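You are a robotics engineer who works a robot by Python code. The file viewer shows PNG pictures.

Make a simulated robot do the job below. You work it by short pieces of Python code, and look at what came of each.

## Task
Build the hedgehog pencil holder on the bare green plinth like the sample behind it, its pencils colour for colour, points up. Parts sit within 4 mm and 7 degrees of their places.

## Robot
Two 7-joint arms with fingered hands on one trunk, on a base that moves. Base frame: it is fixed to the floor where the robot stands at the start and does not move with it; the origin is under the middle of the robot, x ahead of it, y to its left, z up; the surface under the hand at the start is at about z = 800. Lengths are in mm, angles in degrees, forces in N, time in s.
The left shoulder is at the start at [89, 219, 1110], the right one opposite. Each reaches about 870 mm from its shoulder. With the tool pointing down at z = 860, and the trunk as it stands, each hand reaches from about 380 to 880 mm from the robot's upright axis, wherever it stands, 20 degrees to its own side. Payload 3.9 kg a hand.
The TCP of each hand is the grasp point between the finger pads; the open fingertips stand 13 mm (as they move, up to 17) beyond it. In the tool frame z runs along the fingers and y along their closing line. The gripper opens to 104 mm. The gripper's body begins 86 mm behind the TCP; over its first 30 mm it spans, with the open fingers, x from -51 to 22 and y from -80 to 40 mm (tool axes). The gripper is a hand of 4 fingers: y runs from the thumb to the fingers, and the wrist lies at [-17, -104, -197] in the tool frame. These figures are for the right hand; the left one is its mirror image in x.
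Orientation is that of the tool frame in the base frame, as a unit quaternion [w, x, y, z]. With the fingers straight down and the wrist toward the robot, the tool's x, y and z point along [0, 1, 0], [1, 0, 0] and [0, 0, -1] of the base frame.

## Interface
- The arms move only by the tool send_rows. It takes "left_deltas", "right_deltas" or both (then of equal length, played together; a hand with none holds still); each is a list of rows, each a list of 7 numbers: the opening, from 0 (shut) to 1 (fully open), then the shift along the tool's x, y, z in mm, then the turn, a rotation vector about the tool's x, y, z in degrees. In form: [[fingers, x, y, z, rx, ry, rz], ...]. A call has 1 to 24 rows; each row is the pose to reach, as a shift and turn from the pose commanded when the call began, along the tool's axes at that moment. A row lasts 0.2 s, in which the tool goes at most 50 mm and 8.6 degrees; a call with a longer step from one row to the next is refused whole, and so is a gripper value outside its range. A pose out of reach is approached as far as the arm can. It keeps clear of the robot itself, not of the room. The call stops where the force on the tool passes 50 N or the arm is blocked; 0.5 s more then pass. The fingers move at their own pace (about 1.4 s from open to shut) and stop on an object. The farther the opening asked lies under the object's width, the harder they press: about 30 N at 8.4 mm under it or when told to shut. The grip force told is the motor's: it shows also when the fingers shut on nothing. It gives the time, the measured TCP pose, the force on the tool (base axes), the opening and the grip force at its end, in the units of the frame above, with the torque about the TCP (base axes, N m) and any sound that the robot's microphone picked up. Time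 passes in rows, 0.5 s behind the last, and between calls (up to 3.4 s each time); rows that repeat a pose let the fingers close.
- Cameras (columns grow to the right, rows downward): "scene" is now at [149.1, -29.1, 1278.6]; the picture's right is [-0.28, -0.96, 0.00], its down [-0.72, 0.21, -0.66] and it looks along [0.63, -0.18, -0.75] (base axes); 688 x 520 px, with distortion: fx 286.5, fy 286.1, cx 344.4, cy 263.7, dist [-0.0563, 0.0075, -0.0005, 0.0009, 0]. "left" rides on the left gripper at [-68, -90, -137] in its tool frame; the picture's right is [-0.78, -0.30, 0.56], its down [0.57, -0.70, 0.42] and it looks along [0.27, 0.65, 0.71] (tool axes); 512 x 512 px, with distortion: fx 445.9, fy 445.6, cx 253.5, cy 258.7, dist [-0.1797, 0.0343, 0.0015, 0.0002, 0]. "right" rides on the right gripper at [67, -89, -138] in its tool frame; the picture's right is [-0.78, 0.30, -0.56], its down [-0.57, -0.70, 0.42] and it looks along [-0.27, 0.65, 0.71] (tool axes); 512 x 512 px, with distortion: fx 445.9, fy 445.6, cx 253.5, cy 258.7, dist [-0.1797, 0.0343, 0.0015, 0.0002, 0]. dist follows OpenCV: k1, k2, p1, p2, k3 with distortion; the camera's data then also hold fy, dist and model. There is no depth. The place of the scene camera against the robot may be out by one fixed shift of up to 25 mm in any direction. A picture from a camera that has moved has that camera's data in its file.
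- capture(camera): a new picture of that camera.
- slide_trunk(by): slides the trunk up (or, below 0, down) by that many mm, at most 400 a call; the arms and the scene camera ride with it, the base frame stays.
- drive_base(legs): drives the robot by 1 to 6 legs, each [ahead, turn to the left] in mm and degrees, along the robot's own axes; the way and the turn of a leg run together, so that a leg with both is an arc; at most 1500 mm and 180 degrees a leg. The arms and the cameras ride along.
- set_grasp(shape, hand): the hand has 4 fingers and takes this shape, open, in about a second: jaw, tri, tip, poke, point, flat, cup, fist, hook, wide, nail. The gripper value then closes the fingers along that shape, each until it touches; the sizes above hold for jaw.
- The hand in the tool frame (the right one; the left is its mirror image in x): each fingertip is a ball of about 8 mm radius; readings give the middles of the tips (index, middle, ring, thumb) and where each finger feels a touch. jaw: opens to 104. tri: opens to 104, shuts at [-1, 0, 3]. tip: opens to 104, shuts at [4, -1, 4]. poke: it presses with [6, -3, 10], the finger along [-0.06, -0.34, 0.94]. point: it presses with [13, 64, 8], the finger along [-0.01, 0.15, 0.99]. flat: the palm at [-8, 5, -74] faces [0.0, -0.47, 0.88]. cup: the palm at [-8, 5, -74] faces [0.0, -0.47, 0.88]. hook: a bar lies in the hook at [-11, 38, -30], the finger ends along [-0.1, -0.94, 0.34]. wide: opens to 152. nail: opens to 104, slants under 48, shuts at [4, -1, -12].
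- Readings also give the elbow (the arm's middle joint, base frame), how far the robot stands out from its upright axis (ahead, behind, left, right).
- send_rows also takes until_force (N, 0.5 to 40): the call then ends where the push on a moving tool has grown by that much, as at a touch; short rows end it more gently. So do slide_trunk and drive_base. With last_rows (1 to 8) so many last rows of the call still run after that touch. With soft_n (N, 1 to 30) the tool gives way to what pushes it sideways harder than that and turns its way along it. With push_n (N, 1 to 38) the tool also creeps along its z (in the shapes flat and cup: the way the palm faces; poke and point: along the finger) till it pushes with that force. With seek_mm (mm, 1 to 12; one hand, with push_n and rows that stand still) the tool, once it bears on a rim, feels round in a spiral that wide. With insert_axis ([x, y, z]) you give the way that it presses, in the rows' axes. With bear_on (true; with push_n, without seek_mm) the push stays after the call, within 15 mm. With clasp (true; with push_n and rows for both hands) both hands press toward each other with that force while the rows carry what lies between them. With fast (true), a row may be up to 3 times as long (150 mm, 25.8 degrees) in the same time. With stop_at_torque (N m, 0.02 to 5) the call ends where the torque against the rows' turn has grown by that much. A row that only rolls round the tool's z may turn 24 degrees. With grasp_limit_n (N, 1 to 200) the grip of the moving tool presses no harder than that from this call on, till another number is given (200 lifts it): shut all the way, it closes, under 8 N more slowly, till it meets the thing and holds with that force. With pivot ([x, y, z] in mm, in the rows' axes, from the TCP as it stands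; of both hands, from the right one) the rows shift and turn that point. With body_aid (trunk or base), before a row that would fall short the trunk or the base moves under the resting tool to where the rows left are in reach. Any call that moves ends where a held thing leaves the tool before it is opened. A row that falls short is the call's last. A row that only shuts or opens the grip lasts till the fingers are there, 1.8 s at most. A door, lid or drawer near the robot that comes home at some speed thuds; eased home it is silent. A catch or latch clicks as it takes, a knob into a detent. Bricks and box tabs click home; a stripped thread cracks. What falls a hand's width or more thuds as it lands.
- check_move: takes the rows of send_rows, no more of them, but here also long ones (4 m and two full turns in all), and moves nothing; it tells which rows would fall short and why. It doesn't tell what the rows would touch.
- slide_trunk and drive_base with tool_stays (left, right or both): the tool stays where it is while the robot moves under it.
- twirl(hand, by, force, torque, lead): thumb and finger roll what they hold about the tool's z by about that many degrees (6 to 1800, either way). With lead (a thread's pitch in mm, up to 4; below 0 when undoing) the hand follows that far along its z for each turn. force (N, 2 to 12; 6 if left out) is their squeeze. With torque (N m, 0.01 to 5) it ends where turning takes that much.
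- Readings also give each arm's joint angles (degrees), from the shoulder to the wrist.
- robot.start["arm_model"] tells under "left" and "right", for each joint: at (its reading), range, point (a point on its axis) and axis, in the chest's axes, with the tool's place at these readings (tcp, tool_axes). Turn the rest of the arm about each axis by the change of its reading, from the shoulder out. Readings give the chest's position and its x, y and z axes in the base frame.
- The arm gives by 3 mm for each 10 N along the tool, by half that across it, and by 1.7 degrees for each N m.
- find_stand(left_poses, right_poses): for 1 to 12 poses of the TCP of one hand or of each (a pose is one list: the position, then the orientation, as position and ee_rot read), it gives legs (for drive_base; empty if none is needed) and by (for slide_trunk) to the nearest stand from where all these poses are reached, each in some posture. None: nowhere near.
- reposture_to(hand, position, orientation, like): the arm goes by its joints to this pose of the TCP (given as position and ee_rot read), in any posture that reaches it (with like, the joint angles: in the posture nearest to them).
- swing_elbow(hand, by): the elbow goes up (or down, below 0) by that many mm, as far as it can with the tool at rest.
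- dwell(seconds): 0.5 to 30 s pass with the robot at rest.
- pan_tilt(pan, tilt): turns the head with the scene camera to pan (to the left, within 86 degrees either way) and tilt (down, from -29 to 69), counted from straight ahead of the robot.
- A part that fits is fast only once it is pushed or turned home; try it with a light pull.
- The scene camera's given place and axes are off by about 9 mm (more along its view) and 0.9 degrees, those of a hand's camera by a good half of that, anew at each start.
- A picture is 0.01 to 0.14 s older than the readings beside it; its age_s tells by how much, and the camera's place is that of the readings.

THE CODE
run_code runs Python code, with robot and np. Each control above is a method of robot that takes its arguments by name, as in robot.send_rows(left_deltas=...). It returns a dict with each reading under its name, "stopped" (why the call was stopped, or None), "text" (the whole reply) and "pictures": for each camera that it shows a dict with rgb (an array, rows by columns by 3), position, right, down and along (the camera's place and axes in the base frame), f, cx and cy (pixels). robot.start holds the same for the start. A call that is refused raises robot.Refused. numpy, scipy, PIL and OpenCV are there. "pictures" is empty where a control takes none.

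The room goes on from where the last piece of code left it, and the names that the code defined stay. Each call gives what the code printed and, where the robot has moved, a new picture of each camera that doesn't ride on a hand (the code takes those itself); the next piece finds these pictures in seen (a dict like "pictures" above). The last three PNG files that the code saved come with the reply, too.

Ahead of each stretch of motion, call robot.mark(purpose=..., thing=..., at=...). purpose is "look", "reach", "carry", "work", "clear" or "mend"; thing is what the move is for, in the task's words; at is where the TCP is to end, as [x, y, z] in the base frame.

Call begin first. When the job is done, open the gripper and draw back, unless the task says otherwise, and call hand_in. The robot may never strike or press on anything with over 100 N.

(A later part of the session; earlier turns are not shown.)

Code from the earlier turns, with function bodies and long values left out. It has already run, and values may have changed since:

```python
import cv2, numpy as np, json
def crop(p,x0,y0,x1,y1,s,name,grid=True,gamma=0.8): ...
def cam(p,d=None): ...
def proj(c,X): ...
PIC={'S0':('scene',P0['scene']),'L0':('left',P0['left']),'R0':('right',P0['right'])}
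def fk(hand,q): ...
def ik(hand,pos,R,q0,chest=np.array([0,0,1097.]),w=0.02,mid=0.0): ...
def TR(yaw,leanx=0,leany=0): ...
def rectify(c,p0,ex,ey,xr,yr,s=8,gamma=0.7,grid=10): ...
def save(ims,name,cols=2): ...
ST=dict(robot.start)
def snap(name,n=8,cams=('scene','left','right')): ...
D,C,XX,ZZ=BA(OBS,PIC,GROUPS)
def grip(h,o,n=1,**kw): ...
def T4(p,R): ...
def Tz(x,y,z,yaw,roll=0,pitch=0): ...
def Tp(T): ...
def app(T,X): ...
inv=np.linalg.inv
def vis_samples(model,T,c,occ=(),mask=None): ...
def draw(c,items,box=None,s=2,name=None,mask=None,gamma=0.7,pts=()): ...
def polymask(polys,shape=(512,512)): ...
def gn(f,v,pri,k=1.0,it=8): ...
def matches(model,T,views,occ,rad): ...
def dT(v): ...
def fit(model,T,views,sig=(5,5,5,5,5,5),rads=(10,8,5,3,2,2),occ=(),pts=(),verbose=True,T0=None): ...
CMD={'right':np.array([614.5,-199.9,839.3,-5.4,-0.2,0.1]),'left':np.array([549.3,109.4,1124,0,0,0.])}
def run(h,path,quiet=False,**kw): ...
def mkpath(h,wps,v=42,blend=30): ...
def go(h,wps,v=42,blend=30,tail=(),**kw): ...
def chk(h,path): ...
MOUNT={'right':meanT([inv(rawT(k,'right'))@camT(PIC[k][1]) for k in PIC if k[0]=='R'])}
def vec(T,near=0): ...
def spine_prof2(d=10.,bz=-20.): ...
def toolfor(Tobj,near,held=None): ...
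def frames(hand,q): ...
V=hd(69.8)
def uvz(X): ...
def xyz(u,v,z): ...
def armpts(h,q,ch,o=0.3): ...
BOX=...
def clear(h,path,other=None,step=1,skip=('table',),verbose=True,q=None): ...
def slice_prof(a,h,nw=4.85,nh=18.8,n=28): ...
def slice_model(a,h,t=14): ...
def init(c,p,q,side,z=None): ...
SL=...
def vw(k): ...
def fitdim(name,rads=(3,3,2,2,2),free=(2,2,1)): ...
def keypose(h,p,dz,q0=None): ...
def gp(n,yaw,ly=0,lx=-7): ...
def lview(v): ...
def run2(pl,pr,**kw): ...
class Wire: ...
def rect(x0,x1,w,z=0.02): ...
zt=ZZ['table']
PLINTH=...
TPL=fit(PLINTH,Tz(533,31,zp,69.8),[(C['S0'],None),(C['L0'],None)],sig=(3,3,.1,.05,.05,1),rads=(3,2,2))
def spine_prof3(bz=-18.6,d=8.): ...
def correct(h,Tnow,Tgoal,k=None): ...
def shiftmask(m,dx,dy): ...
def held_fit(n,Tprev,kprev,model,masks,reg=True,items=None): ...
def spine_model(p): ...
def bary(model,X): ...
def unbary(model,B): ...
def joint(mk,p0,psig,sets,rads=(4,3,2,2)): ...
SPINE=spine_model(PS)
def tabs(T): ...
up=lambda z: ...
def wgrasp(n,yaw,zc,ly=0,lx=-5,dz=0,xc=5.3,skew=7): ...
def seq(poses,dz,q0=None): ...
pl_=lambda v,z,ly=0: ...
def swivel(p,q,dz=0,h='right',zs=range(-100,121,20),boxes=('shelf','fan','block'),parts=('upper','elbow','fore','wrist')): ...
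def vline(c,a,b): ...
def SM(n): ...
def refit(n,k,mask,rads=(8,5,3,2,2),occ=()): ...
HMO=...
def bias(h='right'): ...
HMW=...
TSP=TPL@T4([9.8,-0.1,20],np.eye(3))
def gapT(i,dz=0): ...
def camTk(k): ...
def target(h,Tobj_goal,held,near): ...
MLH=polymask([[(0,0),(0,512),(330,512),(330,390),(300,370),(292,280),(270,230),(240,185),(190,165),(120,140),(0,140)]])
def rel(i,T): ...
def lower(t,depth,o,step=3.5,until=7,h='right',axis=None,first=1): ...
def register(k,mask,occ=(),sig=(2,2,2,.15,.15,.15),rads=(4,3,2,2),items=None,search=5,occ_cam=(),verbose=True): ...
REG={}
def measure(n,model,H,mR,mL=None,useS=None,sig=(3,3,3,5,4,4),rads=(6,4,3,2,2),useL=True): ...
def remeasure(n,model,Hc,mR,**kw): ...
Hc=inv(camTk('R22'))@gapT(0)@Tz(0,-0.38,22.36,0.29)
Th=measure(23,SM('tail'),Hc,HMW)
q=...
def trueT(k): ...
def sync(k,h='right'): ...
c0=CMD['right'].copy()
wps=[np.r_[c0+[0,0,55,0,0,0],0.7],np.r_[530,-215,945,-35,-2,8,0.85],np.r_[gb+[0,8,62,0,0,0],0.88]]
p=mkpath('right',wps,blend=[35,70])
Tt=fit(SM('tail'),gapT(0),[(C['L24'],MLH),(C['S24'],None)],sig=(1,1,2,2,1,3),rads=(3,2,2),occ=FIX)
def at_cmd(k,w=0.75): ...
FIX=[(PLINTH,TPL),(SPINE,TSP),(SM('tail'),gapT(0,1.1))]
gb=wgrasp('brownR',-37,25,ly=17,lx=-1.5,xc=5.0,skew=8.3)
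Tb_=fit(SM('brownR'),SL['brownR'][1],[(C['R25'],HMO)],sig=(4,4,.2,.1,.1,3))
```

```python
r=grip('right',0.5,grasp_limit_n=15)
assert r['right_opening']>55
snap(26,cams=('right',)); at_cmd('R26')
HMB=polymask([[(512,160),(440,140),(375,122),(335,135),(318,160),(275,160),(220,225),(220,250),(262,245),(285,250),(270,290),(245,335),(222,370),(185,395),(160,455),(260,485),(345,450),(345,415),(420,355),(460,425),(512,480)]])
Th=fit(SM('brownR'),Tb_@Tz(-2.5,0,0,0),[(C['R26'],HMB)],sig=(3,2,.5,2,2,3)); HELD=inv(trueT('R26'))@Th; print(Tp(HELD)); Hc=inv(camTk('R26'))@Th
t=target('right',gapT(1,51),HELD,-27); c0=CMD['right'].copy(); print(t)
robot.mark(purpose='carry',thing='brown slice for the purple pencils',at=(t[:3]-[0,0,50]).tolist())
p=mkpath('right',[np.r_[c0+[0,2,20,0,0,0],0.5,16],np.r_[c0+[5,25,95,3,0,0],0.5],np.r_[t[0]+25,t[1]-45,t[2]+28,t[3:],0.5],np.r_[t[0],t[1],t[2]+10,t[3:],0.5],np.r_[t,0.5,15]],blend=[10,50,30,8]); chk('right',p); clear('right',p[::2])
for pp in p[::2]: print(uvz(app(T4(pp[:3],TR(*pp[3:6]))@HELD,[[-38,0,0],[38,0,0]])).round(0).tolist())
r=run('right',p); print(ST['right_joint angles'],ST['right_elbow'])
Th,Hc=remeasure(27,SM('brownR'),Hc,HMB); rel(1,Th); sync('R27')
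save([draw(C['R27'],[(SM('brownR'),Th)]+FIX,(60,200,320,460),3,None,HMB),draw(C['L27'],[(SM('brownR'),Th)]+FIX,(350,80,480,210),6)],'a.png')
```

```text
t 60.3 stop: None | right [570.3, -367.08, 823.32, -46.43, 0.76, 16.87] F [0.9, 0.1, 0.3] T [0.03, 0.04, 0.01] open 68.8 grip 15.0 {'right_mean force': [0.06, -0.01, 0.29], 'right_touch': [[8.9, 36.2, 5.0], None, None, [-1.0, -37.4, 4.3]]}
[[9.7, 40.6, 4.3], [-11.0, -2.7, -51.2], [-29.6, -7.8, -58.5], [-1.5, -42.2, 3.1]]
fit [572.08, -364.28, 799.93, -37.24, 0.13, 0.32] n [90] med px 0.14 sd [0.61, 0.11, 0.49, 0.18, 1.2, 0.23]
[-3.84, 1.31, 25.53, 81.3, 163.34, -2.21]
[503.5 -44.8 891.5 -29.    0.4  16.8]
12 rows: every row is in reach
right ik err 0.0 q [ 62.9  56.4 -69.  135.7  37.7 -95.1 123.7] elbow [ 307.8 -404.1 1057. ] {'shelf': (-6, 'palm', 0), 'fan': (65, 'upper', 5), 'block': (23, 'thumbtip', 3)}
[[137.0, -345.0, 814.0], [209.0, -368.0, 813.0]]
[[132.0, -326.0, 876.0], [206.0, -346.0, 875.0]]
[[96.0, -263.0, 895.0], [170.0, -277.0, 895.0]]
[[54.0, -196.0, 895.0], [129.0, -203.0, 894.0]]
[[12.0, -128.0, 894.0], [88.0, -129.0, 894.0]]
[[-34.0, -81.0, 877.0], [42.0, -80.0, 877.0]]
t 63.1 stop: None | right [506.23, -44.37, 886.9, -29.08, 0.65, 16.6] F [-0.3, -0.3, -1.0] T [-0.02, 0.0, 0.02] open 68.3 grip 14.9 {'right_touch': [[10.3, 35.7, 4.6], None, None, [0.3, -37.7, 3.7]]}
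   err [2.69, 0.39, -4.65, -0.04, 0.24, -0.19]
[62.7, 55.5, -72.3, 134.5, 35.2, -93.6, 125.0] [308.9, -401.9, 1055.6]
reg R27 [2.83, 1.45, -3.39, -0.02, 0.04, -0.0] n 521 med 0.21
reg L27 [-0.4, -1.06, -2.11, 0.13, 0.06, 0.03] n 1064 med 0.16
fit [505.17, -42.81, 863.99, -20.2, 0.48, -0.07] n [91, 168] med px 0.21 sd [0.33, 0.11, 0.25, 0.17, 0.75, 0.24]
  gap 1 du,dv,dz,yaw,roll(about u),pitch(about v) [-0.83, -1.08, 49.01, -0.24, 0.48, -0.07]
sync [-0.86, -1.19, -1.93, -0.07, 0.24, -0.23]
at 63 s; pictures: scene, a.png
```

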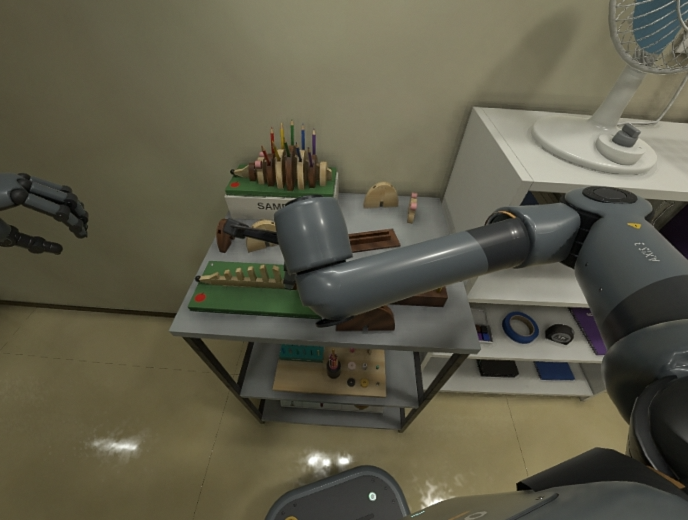

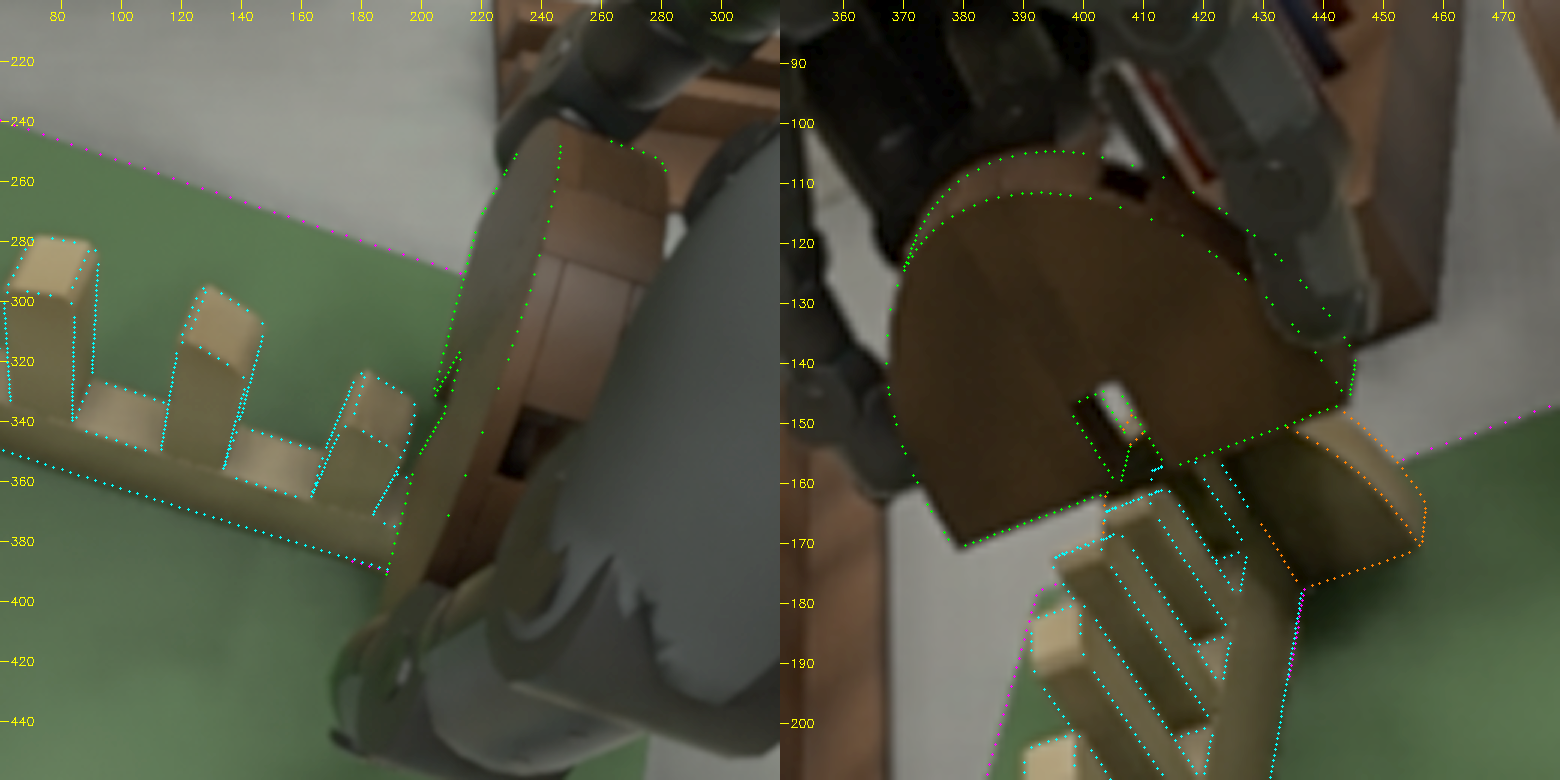

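```python
def insert(i,Th,o,extra=5,until=7,name=''):
    dz=(inv(gapT(i))@Th)[2,3]; t=correct('right',Th,gapT(i,dz-1.5))
    robot.mark(purpose='work',thing=name,at=(t[:3]-[0,0,dz-2.5]).tolist())
    return lower(t,dz-2.6+extra,o,step=4.8,until=until,first=0)
r=insert(1,Th,0.5,name='brown slice into its gap')
Th,Hc=remeasure(28,SM('brownR'),Hc,HMB); rel(1,Th); sync('R28')
save([draw(C['R28'],[(SM('brownR'),Th)]+FIX,(60,200,320,460),3,None,HMB),draw(C['L28'],[(SM('brownR'),Th)]+FIX,(350,80,480,210),6)],'a.png')
```

```text
t 66.6 stop: stopped in row 12 (right hand): the force on the tool changed by as much as was asked; the commanded pose now lies on the row's line, as far along as the tool got | right [508.5, -43.58, 840.11, -28.82, 0.46, 16.3] F [-0.4, -0.9, 1.5] T [0.01, 0.1, 0.04] open 68.0 grip 15.1 {'right_touch': [[9.3, 35.8, 5.0], None, None, [1.0, -38.8, 3.4]], 'stopped in row 12 (right hand)': "the force on the tool changed by as much as was asked; the commanded pose now lies on the row's line, as far along as the tool got"}
   err [0.0, 0.0, 0.0, 0.0, 0.0, 0.0]
reg R28 [2.93, 2.64, -2.47, 0.03, -0.01, 0.06] n 483 med 0.25
reg L28 [0.38, -1.29, -1.96, 0.12, 0.02, 0.04] n 947 med 0.16
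fit [507.48, -42.29, 816.26, -20.5, 0.03, -1.48] n [47, 117] med px 0.17 sd [0.53, 0.18, 0.33, 0.2, 1.24, 0.33]
  gap 1 du,dv,dz,yaw,roll(about u),pitch(about v) [1.17, 0.19, 1.28, -0.55, 0.03, -1.49]
sync [-3.89, -1.9, 1.41, -0.02, -0.03, 0.05]
at 67 s; pictures: scene, a.png
```

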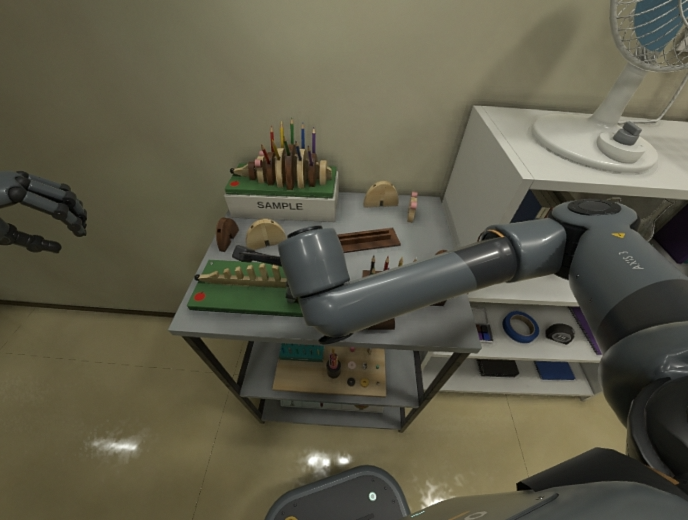

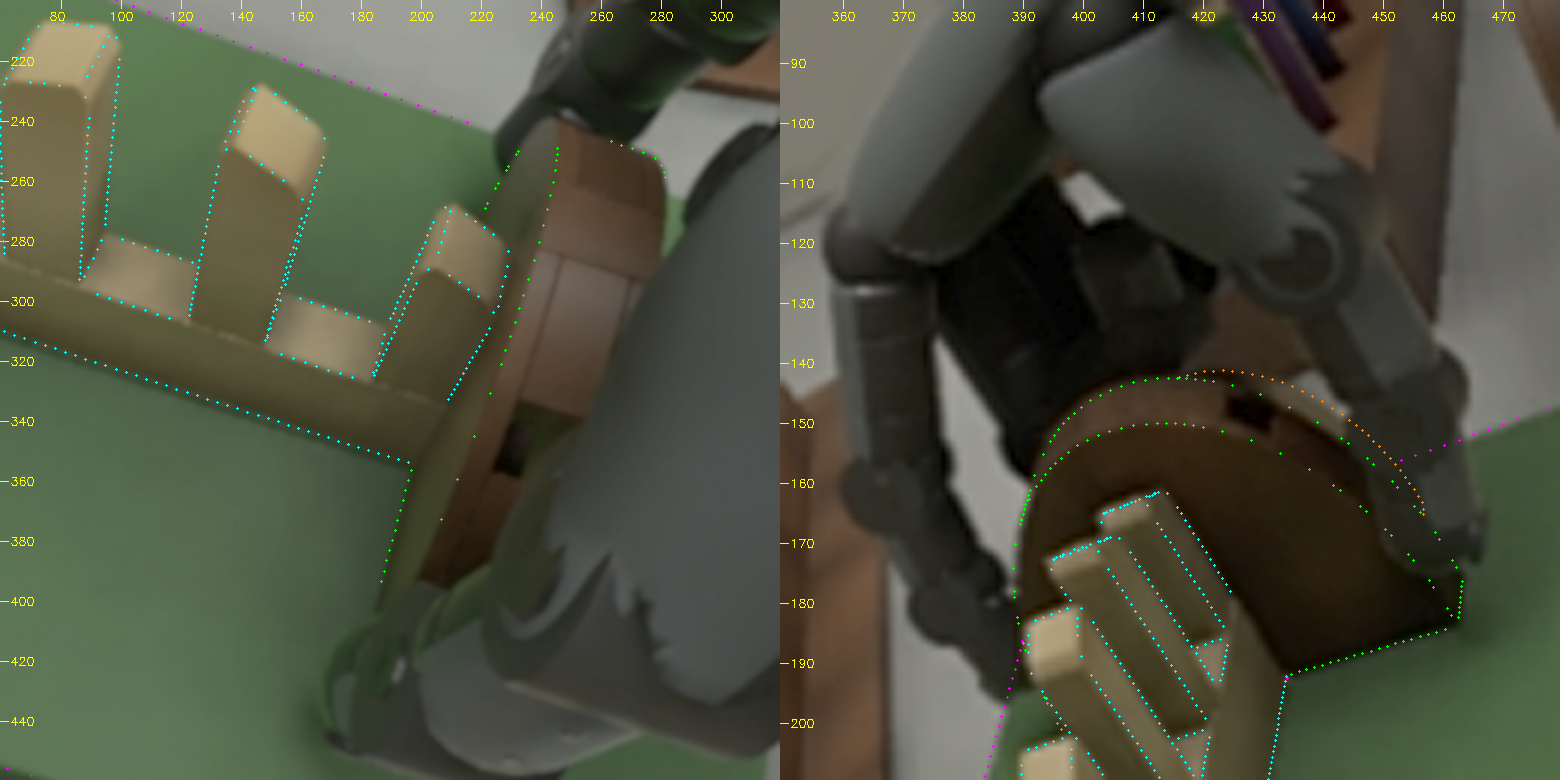

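```python
FIX.append((SM('brownR'),gapT(1,1.1)))
def armpts(h,q,ch,o=0.3):
    pts,ax=frames(h,q); pts=pts+ch; p,R,_=fk(h,q); p=p+ch; m=1 if h=='right' else -1
    a6=ax[5]*m; w=pts[5]; t=lambda x,y,z: p+R@np.array([m*x,y,z]); y=8+52*o; k=36+22*o
    caps=[(pts[1],pts[3],56),(pts[3],pts[4],46),(pts[4],w-64*a6,37),(w-64*a6,w+0*a6,39),(w,t(-17,-55,-132),40),(t(-30,-50,-110),t(-30,18,-82),21),(t(2,-50,-110),t(4,20,-84),21),(t(67,-89,-138),t(72,-100,-150),21),(t(60,-95,-145),t(0,-80,-160),10),
      (t(12,28,-78),t(11,k,-28),10),(t(-38,25,-72),t(-33,16,-35),11),(t(11,k,-28),t(8+4*o,y,5),8),(t(-11,30,-78),t(-11,20,-36),10),(t(0,-45,-85),t(0,-36-22*o,-50),16),(t(0,-36-22*o,-45),t(0,-y,4),9)]
    P=[];Rr=[];Nm=[]
    for n,(a,b,r) in zip(['upper','elbow','fore','wrist','flange','palmR','palmL','cam','camarm','idx','ring','idxtip','mid','thumb','thumbtip'],caps):
        for s_ in np.linspace(0,1,max(2,int(np.linalg.norm(b-a)/12))): P.append(a+s_*(b-a));Rr.append(r);Nm.append(n)
    return np.array(P),np.array(Rr),Nm
BOX['block']=((-10,-362,790),(31,-215,889))
def test(p,o,q0=None,dz=0,lim=25):
    ch=np.array(ST['chest position'])+[0,0,dz]; q=np.array(ST['right_joint angles']) if q0 is None else q0; last=CMD['right']
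    for t in np.linspace(0,1,9)[1:]:
        pp=(1-t)*last+t*np.array(p[:6])+[0,0,70*np.sin(np.pi*t),0,0,0]; q,e,er,pts=ik('right',pp[:3],TR(*pp[3:6]),q,ch,mid=1.5)
    P,Rr,Nm=armpts('right',q,ch,o); Q=uvz(P); out={}; Nm=np.array(Nm)
    for b,(lo,hi) in BOX.items():
        if b=='table': continue
        d=np.linalg.norm(np.maximum(0,np.maximum(np.array(lo)-Q,Q-np.array(hi))),axis=1)-Rr
        for nm in set(Nm):
            if d[Nm==nm].min()<lim: out[b+':'+str(nm)]=round(d[Nm==nm].min())
    print('  ',np.round(p[3:6]),'err',round(e+er,1),q.round(0),'elb',pts[3].round(0),out); return q
for lx in (-10,-20):
    for ly in (-25,0,25): test(wgrasp('face',-123,16,ly,lx,xc=4.3,skew=10),0.48)
for ly in (20,30,40):
    g_=wgrasp('ears',-28,22,ly,-1.5,xc=4.7,skew=8.3); q=test(g_,0.68); swivel(g_,q,zs=range(-140,141,35))
for ly in (25,35,45):
    g_=np.r_[730,-309,868,-11,-8,ly]; q=test(g_,0.22); swivel(g_,q,zs=range(-140,141,35))
```

```text
[-133.  -14.  -23.] err 0.0 [  97.   50. -125.   78.  121. -107.  152.] elb [ 346. -343. 1175.] {'shelf:idxtip': -1, 'shelf:palmL': 18, 'shelf:mid': 25, 'shelf:idx': -3}
   [-133.  -10.    2.] err 1.9 [ 117.   44. -147.   97.  124.  -82.  172.] elb [ 337. -295. 1252.] {'shelf:idxtip': 3, 'shelf:idx': 1, 'block:palmR': 17, 'block:ring': 17}
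   [-134.   -5.   26.] err 50.2 [  24.   66.  -40.  121.   39. -115.  172.] elb [ 181. -472.  990.] {'shelf:idxtip': -8, 'shelf:palmL': -12, 'shelf:palmR': -4, 'shelf:ring': 2, 'shelf:mid': -8, 'shelf:idx': -10, 'block:palmR': -1, 'block:flange': 4}
   [-133.  -24.  -21.] err 0.0 [  97.   43. -130.   74.  121. -111.  151.] elb [ 361. -310. 1165.] {'shelf:idxtip': 6, 'shelf:idx': 4}
   [-132.  -20.    3.] err 3.2 [ 113.   36. -147.   90.  126.  -89.  172.] elb [ 355. -265. 1228.] {'shelf:idxtip': 10, 'shelf:idx': 8, 'block:palmR': 20, 'block:ring': 18}
   [-133.  -15.   28.] err 66.0 [  52.   71.  -68.  112.   59. -115.  172.] elb [ 244. -462. 1065.] {'shelf:idxtip': -8, 'shelf:palmL': -1, 'shelf:palmR': 4, 'shelf:ring': 7, 'shelf:mid': 1, 'shelf:idx': -10}
   [-37.   2.  20.] err 0.0 [ 41.  77. -55.  99.  47. -49.  91.] elb [ 205. -483. 1062.] {'shelf:fore': -30, 'shelf:palmR': 15, 'shelf:wrist': 5, 'shelf:flange': 4, 'shelf:ring': 19}
   [ 666. -374.  823.  -37.] [(920, -5), (955, -15), (990, -20), (1025, -26), (1060, -29), (1095, -31), (1130, -32), (1165, -35), (1200, -37)]
   [-38.   3.  30.] err 0.0 [ 32.  77. -47.  99.  48. -40.  91.] elb [ 185. -489. 1049.] {'shelf:fore': -37, 'shelf:palmR': 5, 'shelf:wrist': -26, 'shelf:flange': -27, 'shelf:ring': 11}
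   [ 666. -374.  822.  -38.] [(905, -25), (940, -25), (975, -30), (1010, -32), (1045, -37), (1080, -37), (1115, -37), (1150, -37), (1185, -39)]
   [-39.   5.  40.] err 0.0 [ 24.  76. -40.  98.  51. -31.  91.] elb [ 168. -491. 1033.] {'shelf:palmL': 19, 'shelf:fore': -37, 'shelf:palmR': -4, 'shelf:wrist': -39, 'shelf:flange': -40, 'shelf:ring': 5, 'shelf:mid': 20, 'shelf:camarm': 5}
   [ 666. -374.  821.  -39.] [(889, -39), (924, -39), (959, -39), (994, -39), (1029, -39), (1064, -39), (1099, -39), (1134, -39)]
   [-11  -8  25] err 0.0 [ 50.  70. -57.  89.  59. -34.  64.] elb [ 245. -460. 1059.] {'wall:idxtip': 7, 'wall:palmL': 17, 'wall:palmR': 14, 'wall:ring': 16, 'wall:mid': 16, 'wall:idx': 5, 'shelf:elbow': 13, 'shelf:fore': -36, 'fan:elbow': 23}
   [ 730 -309  868  -11] [(917, 4), (952, -15), (987, -24), (1022, -32), (1057, -35), (1092, -37), (1127, -33), (1162, -28)]
   [-11  -8  35] err 0.0 [ 46.  70. -52.  88.  69. -27.  59.] elb [ 236. -464. 1050.] {'wall:idxtip': 6, 'wall:palmL': 15, 'wall:palmR': 13, 'wall:ring': 14, 'wall:mid': 14, 'wall:idx': 4, 'shelf:elbow': 17, 'shelf:fore': -37, 'shelf:wrist': 3, 'shelf:flange': 2, 'fan:fore': 22}
   [ 730 -309  868  -11] [(908, -5), (943, -25), (978, -32), (1013, -37), (1048, -37), (1083, -37), (1118, -37), (1153, -37)]
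   [-11  -8  45] err 0.0 [ 40.  68. -45.  86.  82. -24.  49.] elb [ 228. -464. 1032.] {'wall:idxtip': 5, 'wall:palmL': 13, 'wall:palmR': 11, 'wall:ring': 13, 'wall:mid': 13, 'wall:idx': 3, 'shelf:elbow': 21, 'shelf:fore': -37, 'shelf:wrist': -19, 'shelf:flange': -20, 'fan:fore': 24}
   [ 730 -309  868  -11] [(889, -18), (924, -30), (959, -37), (994, -37), (1029, -37), (1064, -37), (1099, -37), (1134, -33), (1169, -17)]
at 67 s; pictures: none, as the robot has not moved
```

```python
ims=[]
for n in (23,28):
    Tt=trueT('R%d'%n); ims.append(rectify(C['L%d'%n],app(Tt,[18 if n==23 else 19,0,0]),-Tt[:3,1],-Tt[:3,2],(-80,80),(-25,110),4,gamma=0.5))
save(ims,'a.png')
for lx in (-15,-25):
    for ly in (-10,-20,-30): test(wgrasp('face',-123,16,ly,lx,xc=4.3,skew=10),0.48)
for ly in (-10,-20,-30):
    g_=wgrasp('ears',-28,22,ly,-1.5,xc=4.7,skew=8.3); q=test(g_,0.68); swivel(g_,q,zs=range(-140,141,35))
for ly in (-10,-20,-30):
    g_=np.r_[730,-309,868,-11,-8,ly]; q=test(g_,0.22); swivel(g_,q,zs=range(-140,141,35))
```

```text
[-132.  -16.   -7.] err 0.0 [ 102.   52. -127.   89.  115. -102.  169.] elb [ 340. -343. 1195.] {'shelf:idxtip': 5, 'shelf:idx': 3}
   [-133.  -18.  -17.] err 0.0 [  99.   48. -127.   81.  119. -106.  157.] elb [ 349. -333. 1181.] {'shelf:idxtip': 3, 'shelf:idx': 1}
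   [-134.  -20.  -27.] err 0.0 [  96.   44. -127.   71.  123. -112.  146.] elb [ 359. -320. 1159.] {'shelf:idxtip': 2, 'shelf:palmL': 24, 'shelf:idx': 0}
   [-132.  -26.   -6.] err 0.0 [ 102.   42. -134.   84.  118. -105.  168.] elb [ 360. -300. 1185.] {'shelf:idxtip': 12, 'shelf:idx': 10}
   [-132.  -28.  -16.] err 0.0 [  99.   40. -132.   76.  120. -110.  157.] elb [ 365. -298. 1168.] {'shelf:idxtip': 10, 'shelf:idx': 8}
   [-133.  -30.  -25.] err 0.0 [  95.   37. -132.   68.  121. -115.  145.] elb [ 370. -290. 1147.] {'shelf:idxtip': 9, 'shelf:idx': 7}
   [-36.  -3. -10.] err 0.0 [ 66.  69. -81.  94.  45. -72.  86.] elb [ 276. -442. 1096.] {'shelf:elbow': 6, 'shelf:fore': -9}
   [ 666. -373.  826.  -36.] [(953, 17), (988, 5), (1023, -1), (1058, -6), (1093, -8), (1128, -6), (1163, 5), (1198, 24), (1233, 46)]
   [-37.  -4. -20.] err 0.0 [ 73.  64. -89.  90.  46. -79.  84.] elb [ 300. -420. 1104.] {'shelf:elbow': -4, 'shelf:fore': -3}
   [ 667. -372.  827.  -37.] [(961, 17), (996, 7), (1031, 1), (1066, -3), (1101, -4), (1136, 8), (1171, 28), (1206, 53)]
   [-37.  -6. -29.] err 0.0 [ 78.  58. -97.  85.  47. -84.  81.] elb [ 322. -393. 1110.] {'shelf:elbow': -1, 'shelf:fore': 8}
   [ 667. -371.  827.  -37.] [(965, 19), (1000, 7), (1035, -1), (1070, -5), (1105, -2), (1140, 16), (1175, 46), (1210, 72)]
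   [-11  -8 -10] err 0.0 [ 68.  64. -77.  89.  42. -58.  65.] elb [ 293. -426. 1093.] {'wall:idxtip': 10, 'wall:palmR': 22, 'wall:ring': 22, 'wall:mid': 24, 'wall:idx': 8, 'shelf:elbow': -3, 'shelf:fore': -5}
   [ 730 -309  868  -11] [(949, 24), (984, 7), (1019, 0), (1054, -4), (1089, -5), (1124, 5), (1159, 23), (1194, 43), (1229, 63)]
   [-11  -8 -20] err 0.0 [ 72.  61. -83.  87.  39. -64.  64.] elb [ 309. -409. 1100.] {'wall:idxtip': 11, 'wall:palmR': 24, 'wall:ring': 24, 'wall:idx': 9, 'shelf:elbow': -3, 'shelf:fore': 5}
   [ 730 -309  868  -11] [(955, 24), (990, 11), (1025, 0), (1060, -6), (1095, -4), (1130, 12), (1165, 36), (1200, 63), (1235, 89)]
   [-11  -8 -30] err 0.0 [ 76.  57. -90.  85.  37. -70.  62.] elb [ 324. -390. 1106.] {'wall:idxtip': 12, 'wall:idx': 10, 'shelf:elbow': 8, 'shelf:fore': 17}
   [ 730 -309  868  -11] [(959, 21), (994, 22), (1029, 10), (1064, 3), (1099, 5), (1134, 22), (1169, 48), (1204, 80), (1239, 97)]
at 67 s; pictures: a.png
```

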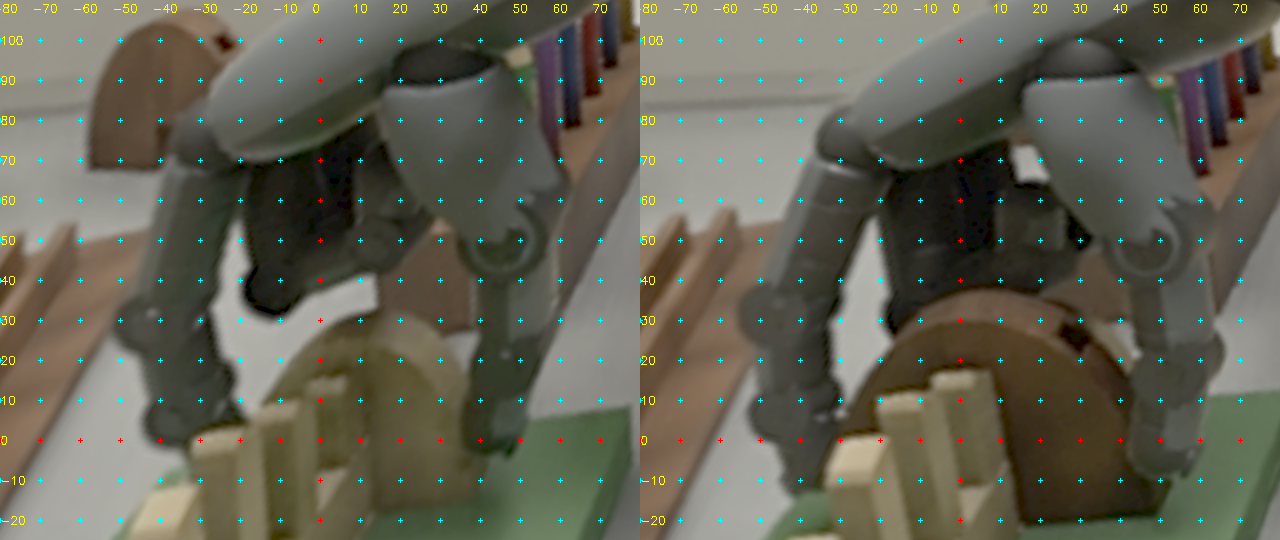

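```python
gf=wgrasp('face',-123,17,-14,-13,xc=4.3,skew=9.5); print(gf)
c0=CMD['right'].copy(); pre=gf+np.r_[14*V[:2],52,0,0,0]
wps=[np.r_[c0+[0,0,60,0,0,0],0.8],np.r_[*xyz(75,-230,945),-95,-10,-8,0.5],np.r_[*xyz(99,-350,915),gf[3:],0.45],np.r_[pre,0.45]]
p=mkpath('right',wps,blend=[30,120,25]); p[:3,6]=0.8; chk('right',p); clear('right',p)
q=np.array(ST['right_joint angles'])
for pp in list(p[2::4])+[p[-1],gf]: q=swivel(pp,q,zs=range(-120,121,40))
test(gf,0.45,q0=q);
```

```text
[ 491.9 -355.7  820.5 -132.1  -15.1  -11.7]
18 rows: every row is in reach
right ik err 0.0 q [ 109.9   51.5 -130.4   88.7  121.9 -104.8  162.4] elbow [ 332.4 -332.6 1229.9] {'shelf': (15, 'idx', 17), 'fan': (63, 'upper', 3), 'block': (37, 'ring', 17)}
   [506. -62. 906. -36.] [(966, 75), (1006, 64), (1046, 54), (1086, 56), (1126, 62), (1166, 67), (1206, 78)]
   [ 514. -132.  924.  -64.] [(1143, 69), (1183, 77), (1223, 92), (1263, 114), (1303, 148)]
   [ 520. -207.  938.  -93.] [(1250, 113), (1290, 149), (1330, 203)]
   [ 509. -302.  922. -123.] [(1251, 112), (1291, 167)]
   [ 497. -343.  873. -132.] [(1186, 72), (1226, 100)]
   [ 492. -356.  821. -132.] [(1156, 34), (1196, 74)]
   [-132.  -15.  -12.] err 0.0 [ 101.   52. -126.   87.  116. -102.  164.] elb [ 339. -347. 1193.] {'shelf:idxtip': 3, 'shelf:idx': 1}
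at 67 s; pictures: scene
```

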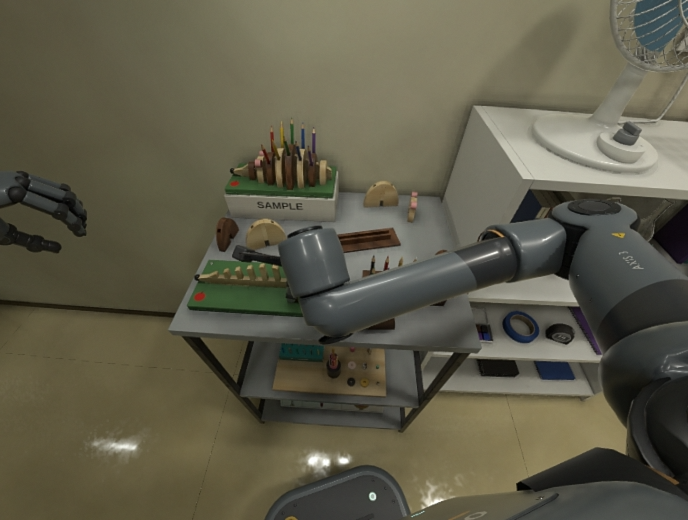

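```python
wps=[np.r_[c0+[0,0,60,0,0,-4],0.8],np.r_[*xyz(85,-275,945),-75,-8,-20,0.5],np.r_[*xyz(99,-345,915),gf[3],gf[4],gf[5]-6,0.45],np.r_[pre,0.45]]
p=mkpath('right',wps,blend=[30,120,25]); p[:3,6]=0.8; chk('right',p); clear('right',p)
robot.mark(purpose='clear',thing='brown slice',at=(c0[:3]+[0,0,60]).tolist())
r=run('right',[np.r_[c0,0.8]])
robot.mark(purpose='reach',thing='face slice',at=gf[:3].tolist())
r=run('right',p); print(ST['right_fingertips'],ST['right_joint angles'],ST['right_elbow'])
snap(29)
for k,m in (('L29',MLH),('S29',None)): register(k,m)
Tt=fit(SM('brownR'),gapT(1,1),[(C['L29'],MLH),(C['S29'],None)],sig=(1,1,2,2,1,3),rads=(3,2,2),occ=FIX[:3]); rel(1,Tt)
at_cmd('R29'); refit('face','R29',HMO)
draw(C['R29'],[(SM('face'),SL['face'][1])],None,2,'a.png',HMO);
crop(C['L29']['rgb'],300,0,512,160,5,'b.png');
```

```text
19 rows: every row is in reach
right ik err 0.0 q [ 109.9   51.5 -130.4   88.7  121.9 -104.8  162.4] elbow [ 332.4 -332.6 1229.9] {'shelf': (15, 'idx', 18), 'fan': (63, 'upper', 2), 'block': (30, 'thumbtip', 7)}
t 68.1 stop: None | right [506.83, -42.97, 844.37, -28.68, -0.03, 16.25] F [-1.3, -0.2, 10.4] T [-0.22, 0.07, -0.03] open 82.3 grip 0.1 {'right_mean force': [-0.48, -0.26, 3.12], 'right_touch': [None, [-13.2, 2.1, -23.0], None, None]}
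   err [2.8, 3.16, 3.75, 0.12, -0.52, -0.09]
t 72.5 stop: None | right [499.21, -339.41, 869.98, -132.3, -15.64, -11.87] F [0.2, 0.0, 0.3] T [-0.03, -0.02, 0.03] open 46.0 grip 0.1 {}
   err [2.47, 3.19, -2.54, -0.16, -0.53, -0.18]
[[9.9, 30.1, 3.5], [-11.6, -3.1, -45.2], [-29.8, -6.3, -53.7], [-0.2, -32.2, 3.6]] [107.5, 51.8, -127.3, 87.4, 120.4, -106.8, 163.0] [335.2, -335.7, 1221.9]
reg L29 [-0.15, -1.13, -2.15, 0.15, 0.06, 0.03] n 1084 med 0.15
reg S29 [0.68, -0.31, -0.87, 0.02, -0.01, -0.03] n 1344 med 0.10
fit [506.81, -41.65, 816.34, -20.94, 0.23, -0.34] n [130, 137] med px 0.11 sd [0.38, 0.58, 0.37, 0.74, 0.78, 0.97]
  gap 1 du,dv,dz,yaw,roll(about u),pitch(about v) [0.32, 0.56, 1.36, -0.99, 0.23, -0.34]
fit [489.78, -361.94, 799.87, -123.23, 0.01, 0.0] n [112] med px 0.34 sd [0.26, 0.2, 0.2, 0.1, 0.1, 0.54]
at 72 s; pictures: scene, a.png, b.png
```

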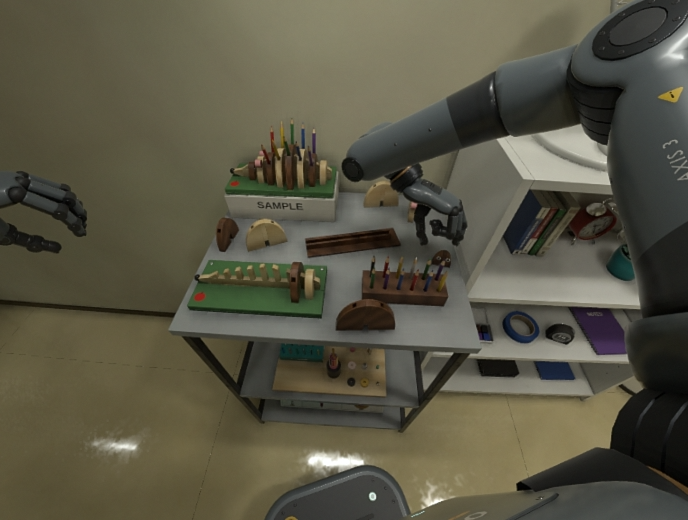

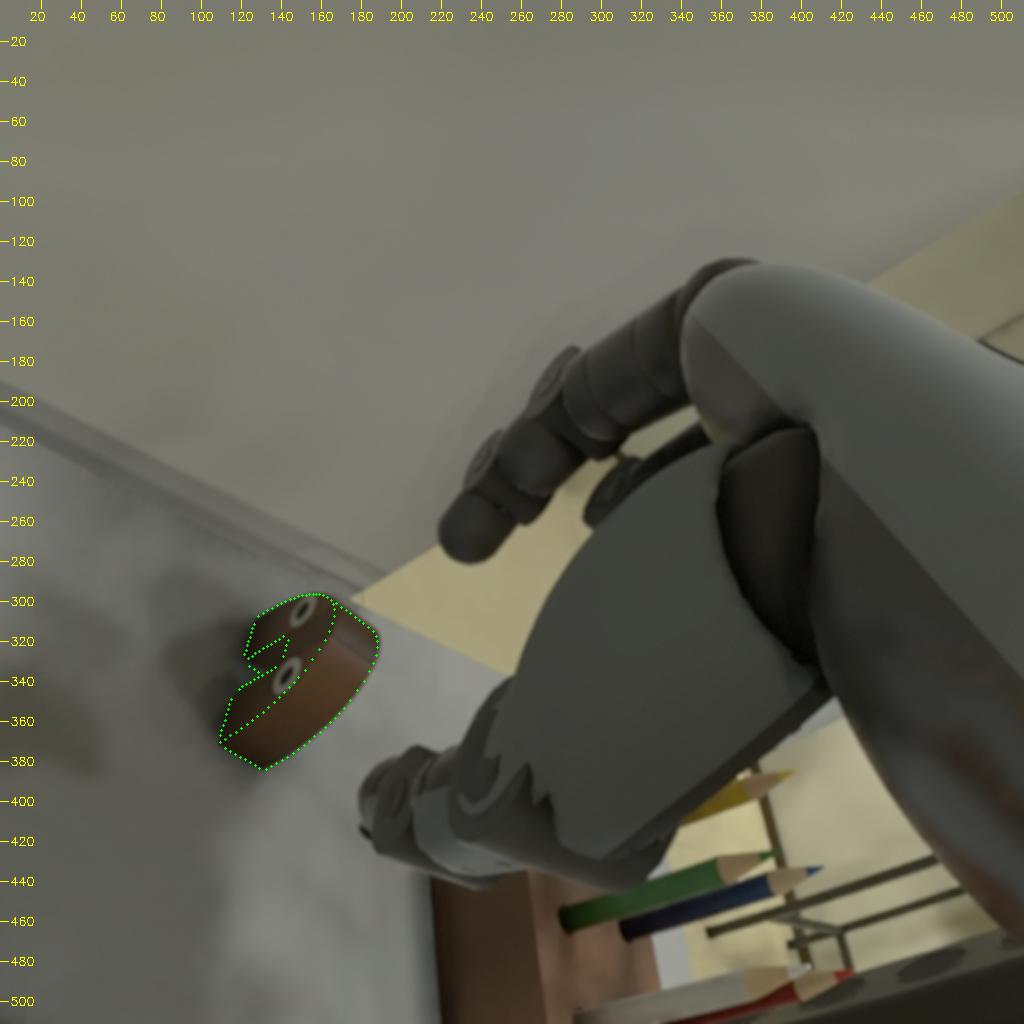

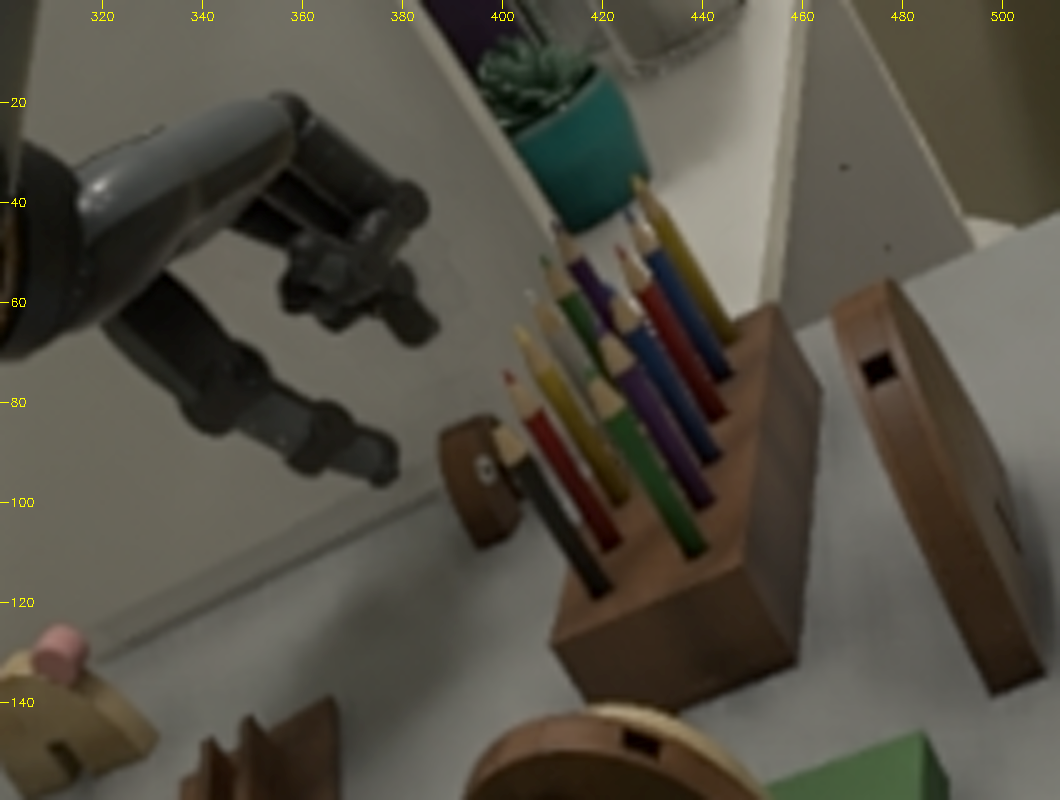

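```python
FIX[3]=(SM('brownR'),gapT(1,1.2))
SL['face']=('face',Tz(493.8,-358.8,zt,-122.9))
C['R29']=cam(PIC['R29'][1],D['right']); register('R29',HMO,items=[(SM('face'),SL['face'][1])],sig=(1.5,1.5,1.5,.05,.05,.05),search=4); sync('R29')
gf=wgrasp('face',-123,17,-14,-13,xc=4.3,skew=9.5); gf[:3]+=-1.0*TR(*gf[3:])[:,1]*[1,1,0]; print(gf)
p=mkpath('right',[np.r_[gf+np.r_[3*V[:2],26,0,0,0],0.46,18],np.r_[gf,0.46,10]],blend=12)
r=run('right',p,until_force=6)
snap(30); C['R30']=cam(PIC['R30'][1],D['right']); register('R30',HMO,items=[(SM('face'),SL['face'][1])],sig=(1.5,1.5,1.5,.05,.05,.05),search=4)
M=inv(trueT('R30'))@SL['face'][1]; print('contact point in tool',app(M,[0,0,17]),Tp(M),ST['right_fingertips'])
save([draw(C['R30'],[(SM('face'),SL['face'][1])],(100,180,360,460),3),crop(C['L30']['rgb'],330,20,450,150,6,'tmp0.jpg',gamma=0.6)],'a.png')
```

```text
reg R29 [-0.34, 0.25, -0.17, 0.0, -0.0, -0.0] n 116 med 0.38
sync [2.77, 3.36, -2.84, -0.16, -0.53, -0.18]
[ 492.3 -355.   820.5 -132.4  -15.1  -11.7]
t 75.0 stop: None | right [492.9, -355.95, 822.26, -132.16, -14.85, -11.57] F [-0.4, 0.2, 0.3] T [0.0, -0.01, -0.01] open 47.0 grip 0.0 {'right_touch': [None, None, None, [3.8, -35.7, 12.3]]}
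   err [0.64, -0.92, 1.73, 0.19, 0.26, 0.12]
reg R30 [0.49, 1.27, 0.07, -0.0, 0.0, -0.0] n 66 med 0.56
contact point in tool [4.8 0.9 4.7] [8.17, -3.34, 20.83, 80.69, -166.2, -12.81] [[9.9, 30.1, 3.5], [-11.6, -3.1, -45.2], [-29.8, -6.3, -53.7], [-0.2, -32.2, 3.6]]
at 75 s; pictures: scene, a.png
```

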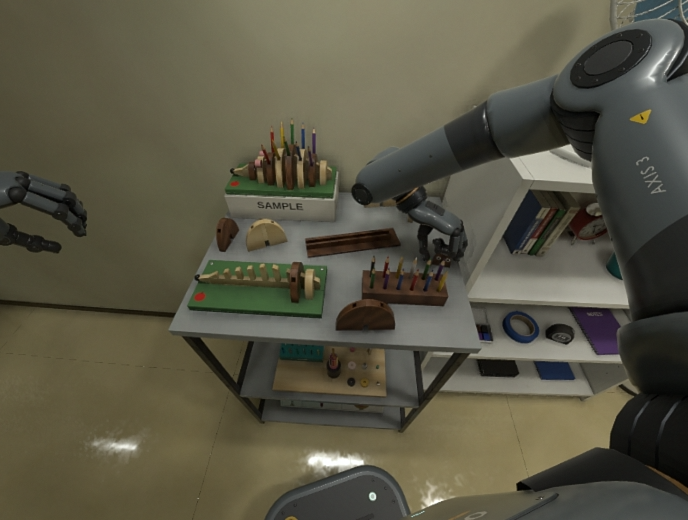

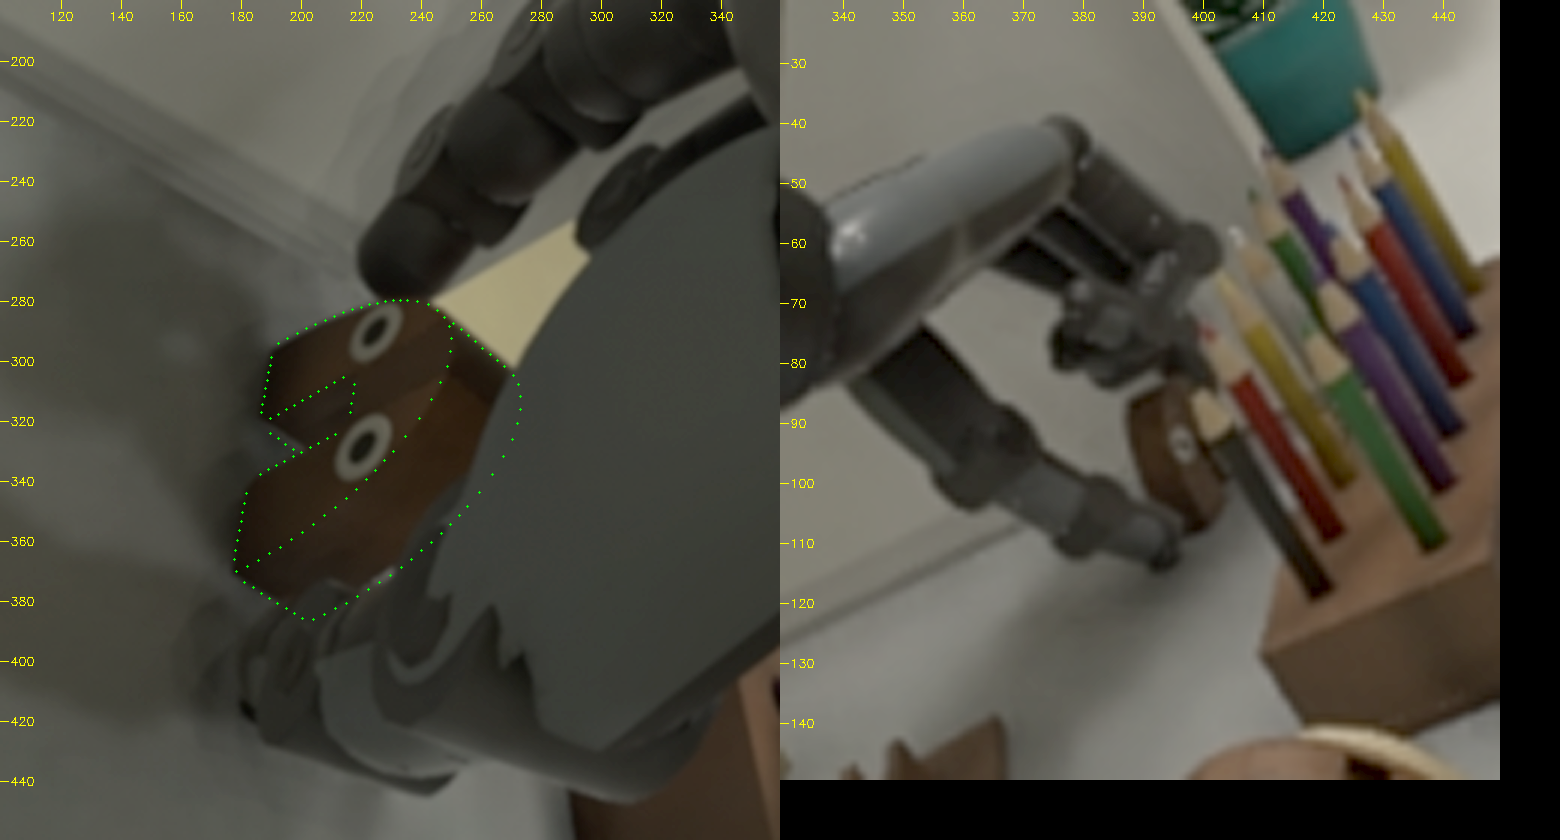

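```python
r=grip('right',0.15,grasp_limit_n=15)
assert r['right_opening']>22
snap(31,cams=('right',)); Hc=inv(camTk('R30'))@SL['face'][1]
HMF=polymask([[(512,160),(440,140),(375,122),(335,135),(318,160),(275,170),(212,255),(212,290),(250,285),(280,262),(262,295),(248,335),(228,352),(195,368),(188,420),(260,440),(345,440),(345,415),(420,355),(460,425),(512,480)]])
Th=fit(SM('face'),camTk('R31')@Hc@Tz(-2.5,0,0,0),[(C['R31'],HMF)],sig=(3,2,1.5,4,6,5)); HELD=inv(trueT('R31'))@Th; print(Tp(HELD)); Hc=inv(camTk('R31'))@Th
draw(C['R31'],[(SM('face'),Th)],(100,180,360,460),3,'a.png',HMF)
t=target('right',gapT(7,42),HELD,-27); c0=CMD['right'].copy(); print(t)
p=mkpath('right',[np.r_[c0+np.r_[5*V[:2],22,0,0,0],0.15,16],np.r_[*xyz(105,-335,915),c0[3]+5,c0[4],c0[5]-6,0.15],np.r_[*xyz(90,-190,945),-75,-10,-20,0.15],np.r_[*xyz(10,55,935),t[3:],0.15],np.r_[t[0],t[1],t[2]+12,t[3:],0.15],np.r_[t,0.15,15]],blend=[10,40,120,30,8]); chk('right',p); clear('right',p[::2])
for pp in p[::3]: print(uvz(app(T4(pp[:3],TR(*pp[3:6]))@HELD,[[-20,0,0],[20,0,0]])).round(0).tolist())
```

```text
t 76.3 stop: None | right [492.74, -356.43, 821.33, -132.19, -14.89, -11.5] F [-0.1, 0.0, 0.1] T [0.0, -0.01, 0.0] open 31.2 grip 15.2 {'right_mean force': [0.08, -0.1, 0.9], 'right_touch': [[8.1, 17.8, 4.8], None, None, [0.6, -19.4, 5.1]]}
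[[8.9, 22.2, 3.5], [-10.6, -3.4, -51.5], [-30.5, -7.2, -59.1], [-1.2, -23.3, 3.0]]
fit [495.74, -357.7, 800.32, -119.95, 1.31, 2.01] n [55] med px 0.15 sd [0.82, 0.58, 0.76, 0.76, 0.91, 0.63]
[7.2, -6.17, 19.02, 77.22, -164.2, -14.08]
[556.4  96.7 878.1 -32.6 -17.2 -12.3]
19 rows: every row is in reach
right ik err 0.0 q [ 117.7    4.9 -112.1   86.    82.1  -90.4  127.3] elbow [ 338.2  -94.1 1211.8] {'shelf': (11, 'idx', 0), 'shog': (62, 'cam', 3), 'spen': (43, 'cam', 3), 'block': (30, 'ring', 0), 'arm': (42, 'cam', 'idxtip', 8)}
[[103.0, -354.0, 812.0], [96.0, -394.0, 811.0]]
[[105.0, -304.0, 895.0], [104.0, -344.0, 893.0]]
[[90.0, -240.0, 911.0], [104.0, -277.0, 907.0]]
[[71.0, -171.0, 922.0], [98.0, -200.0, 917.0]]
[[36.0, -72.0, 921.0], [72.0, -89.0, 918.0]]
[[-2.0, 36.0, 915.0], [38.0, 34.0, 915.0]]
[[-19.0, 72.0, 857.0], [21.0, 72.0, 857.0]]
at 76 s; pictures: scene, a.png
```

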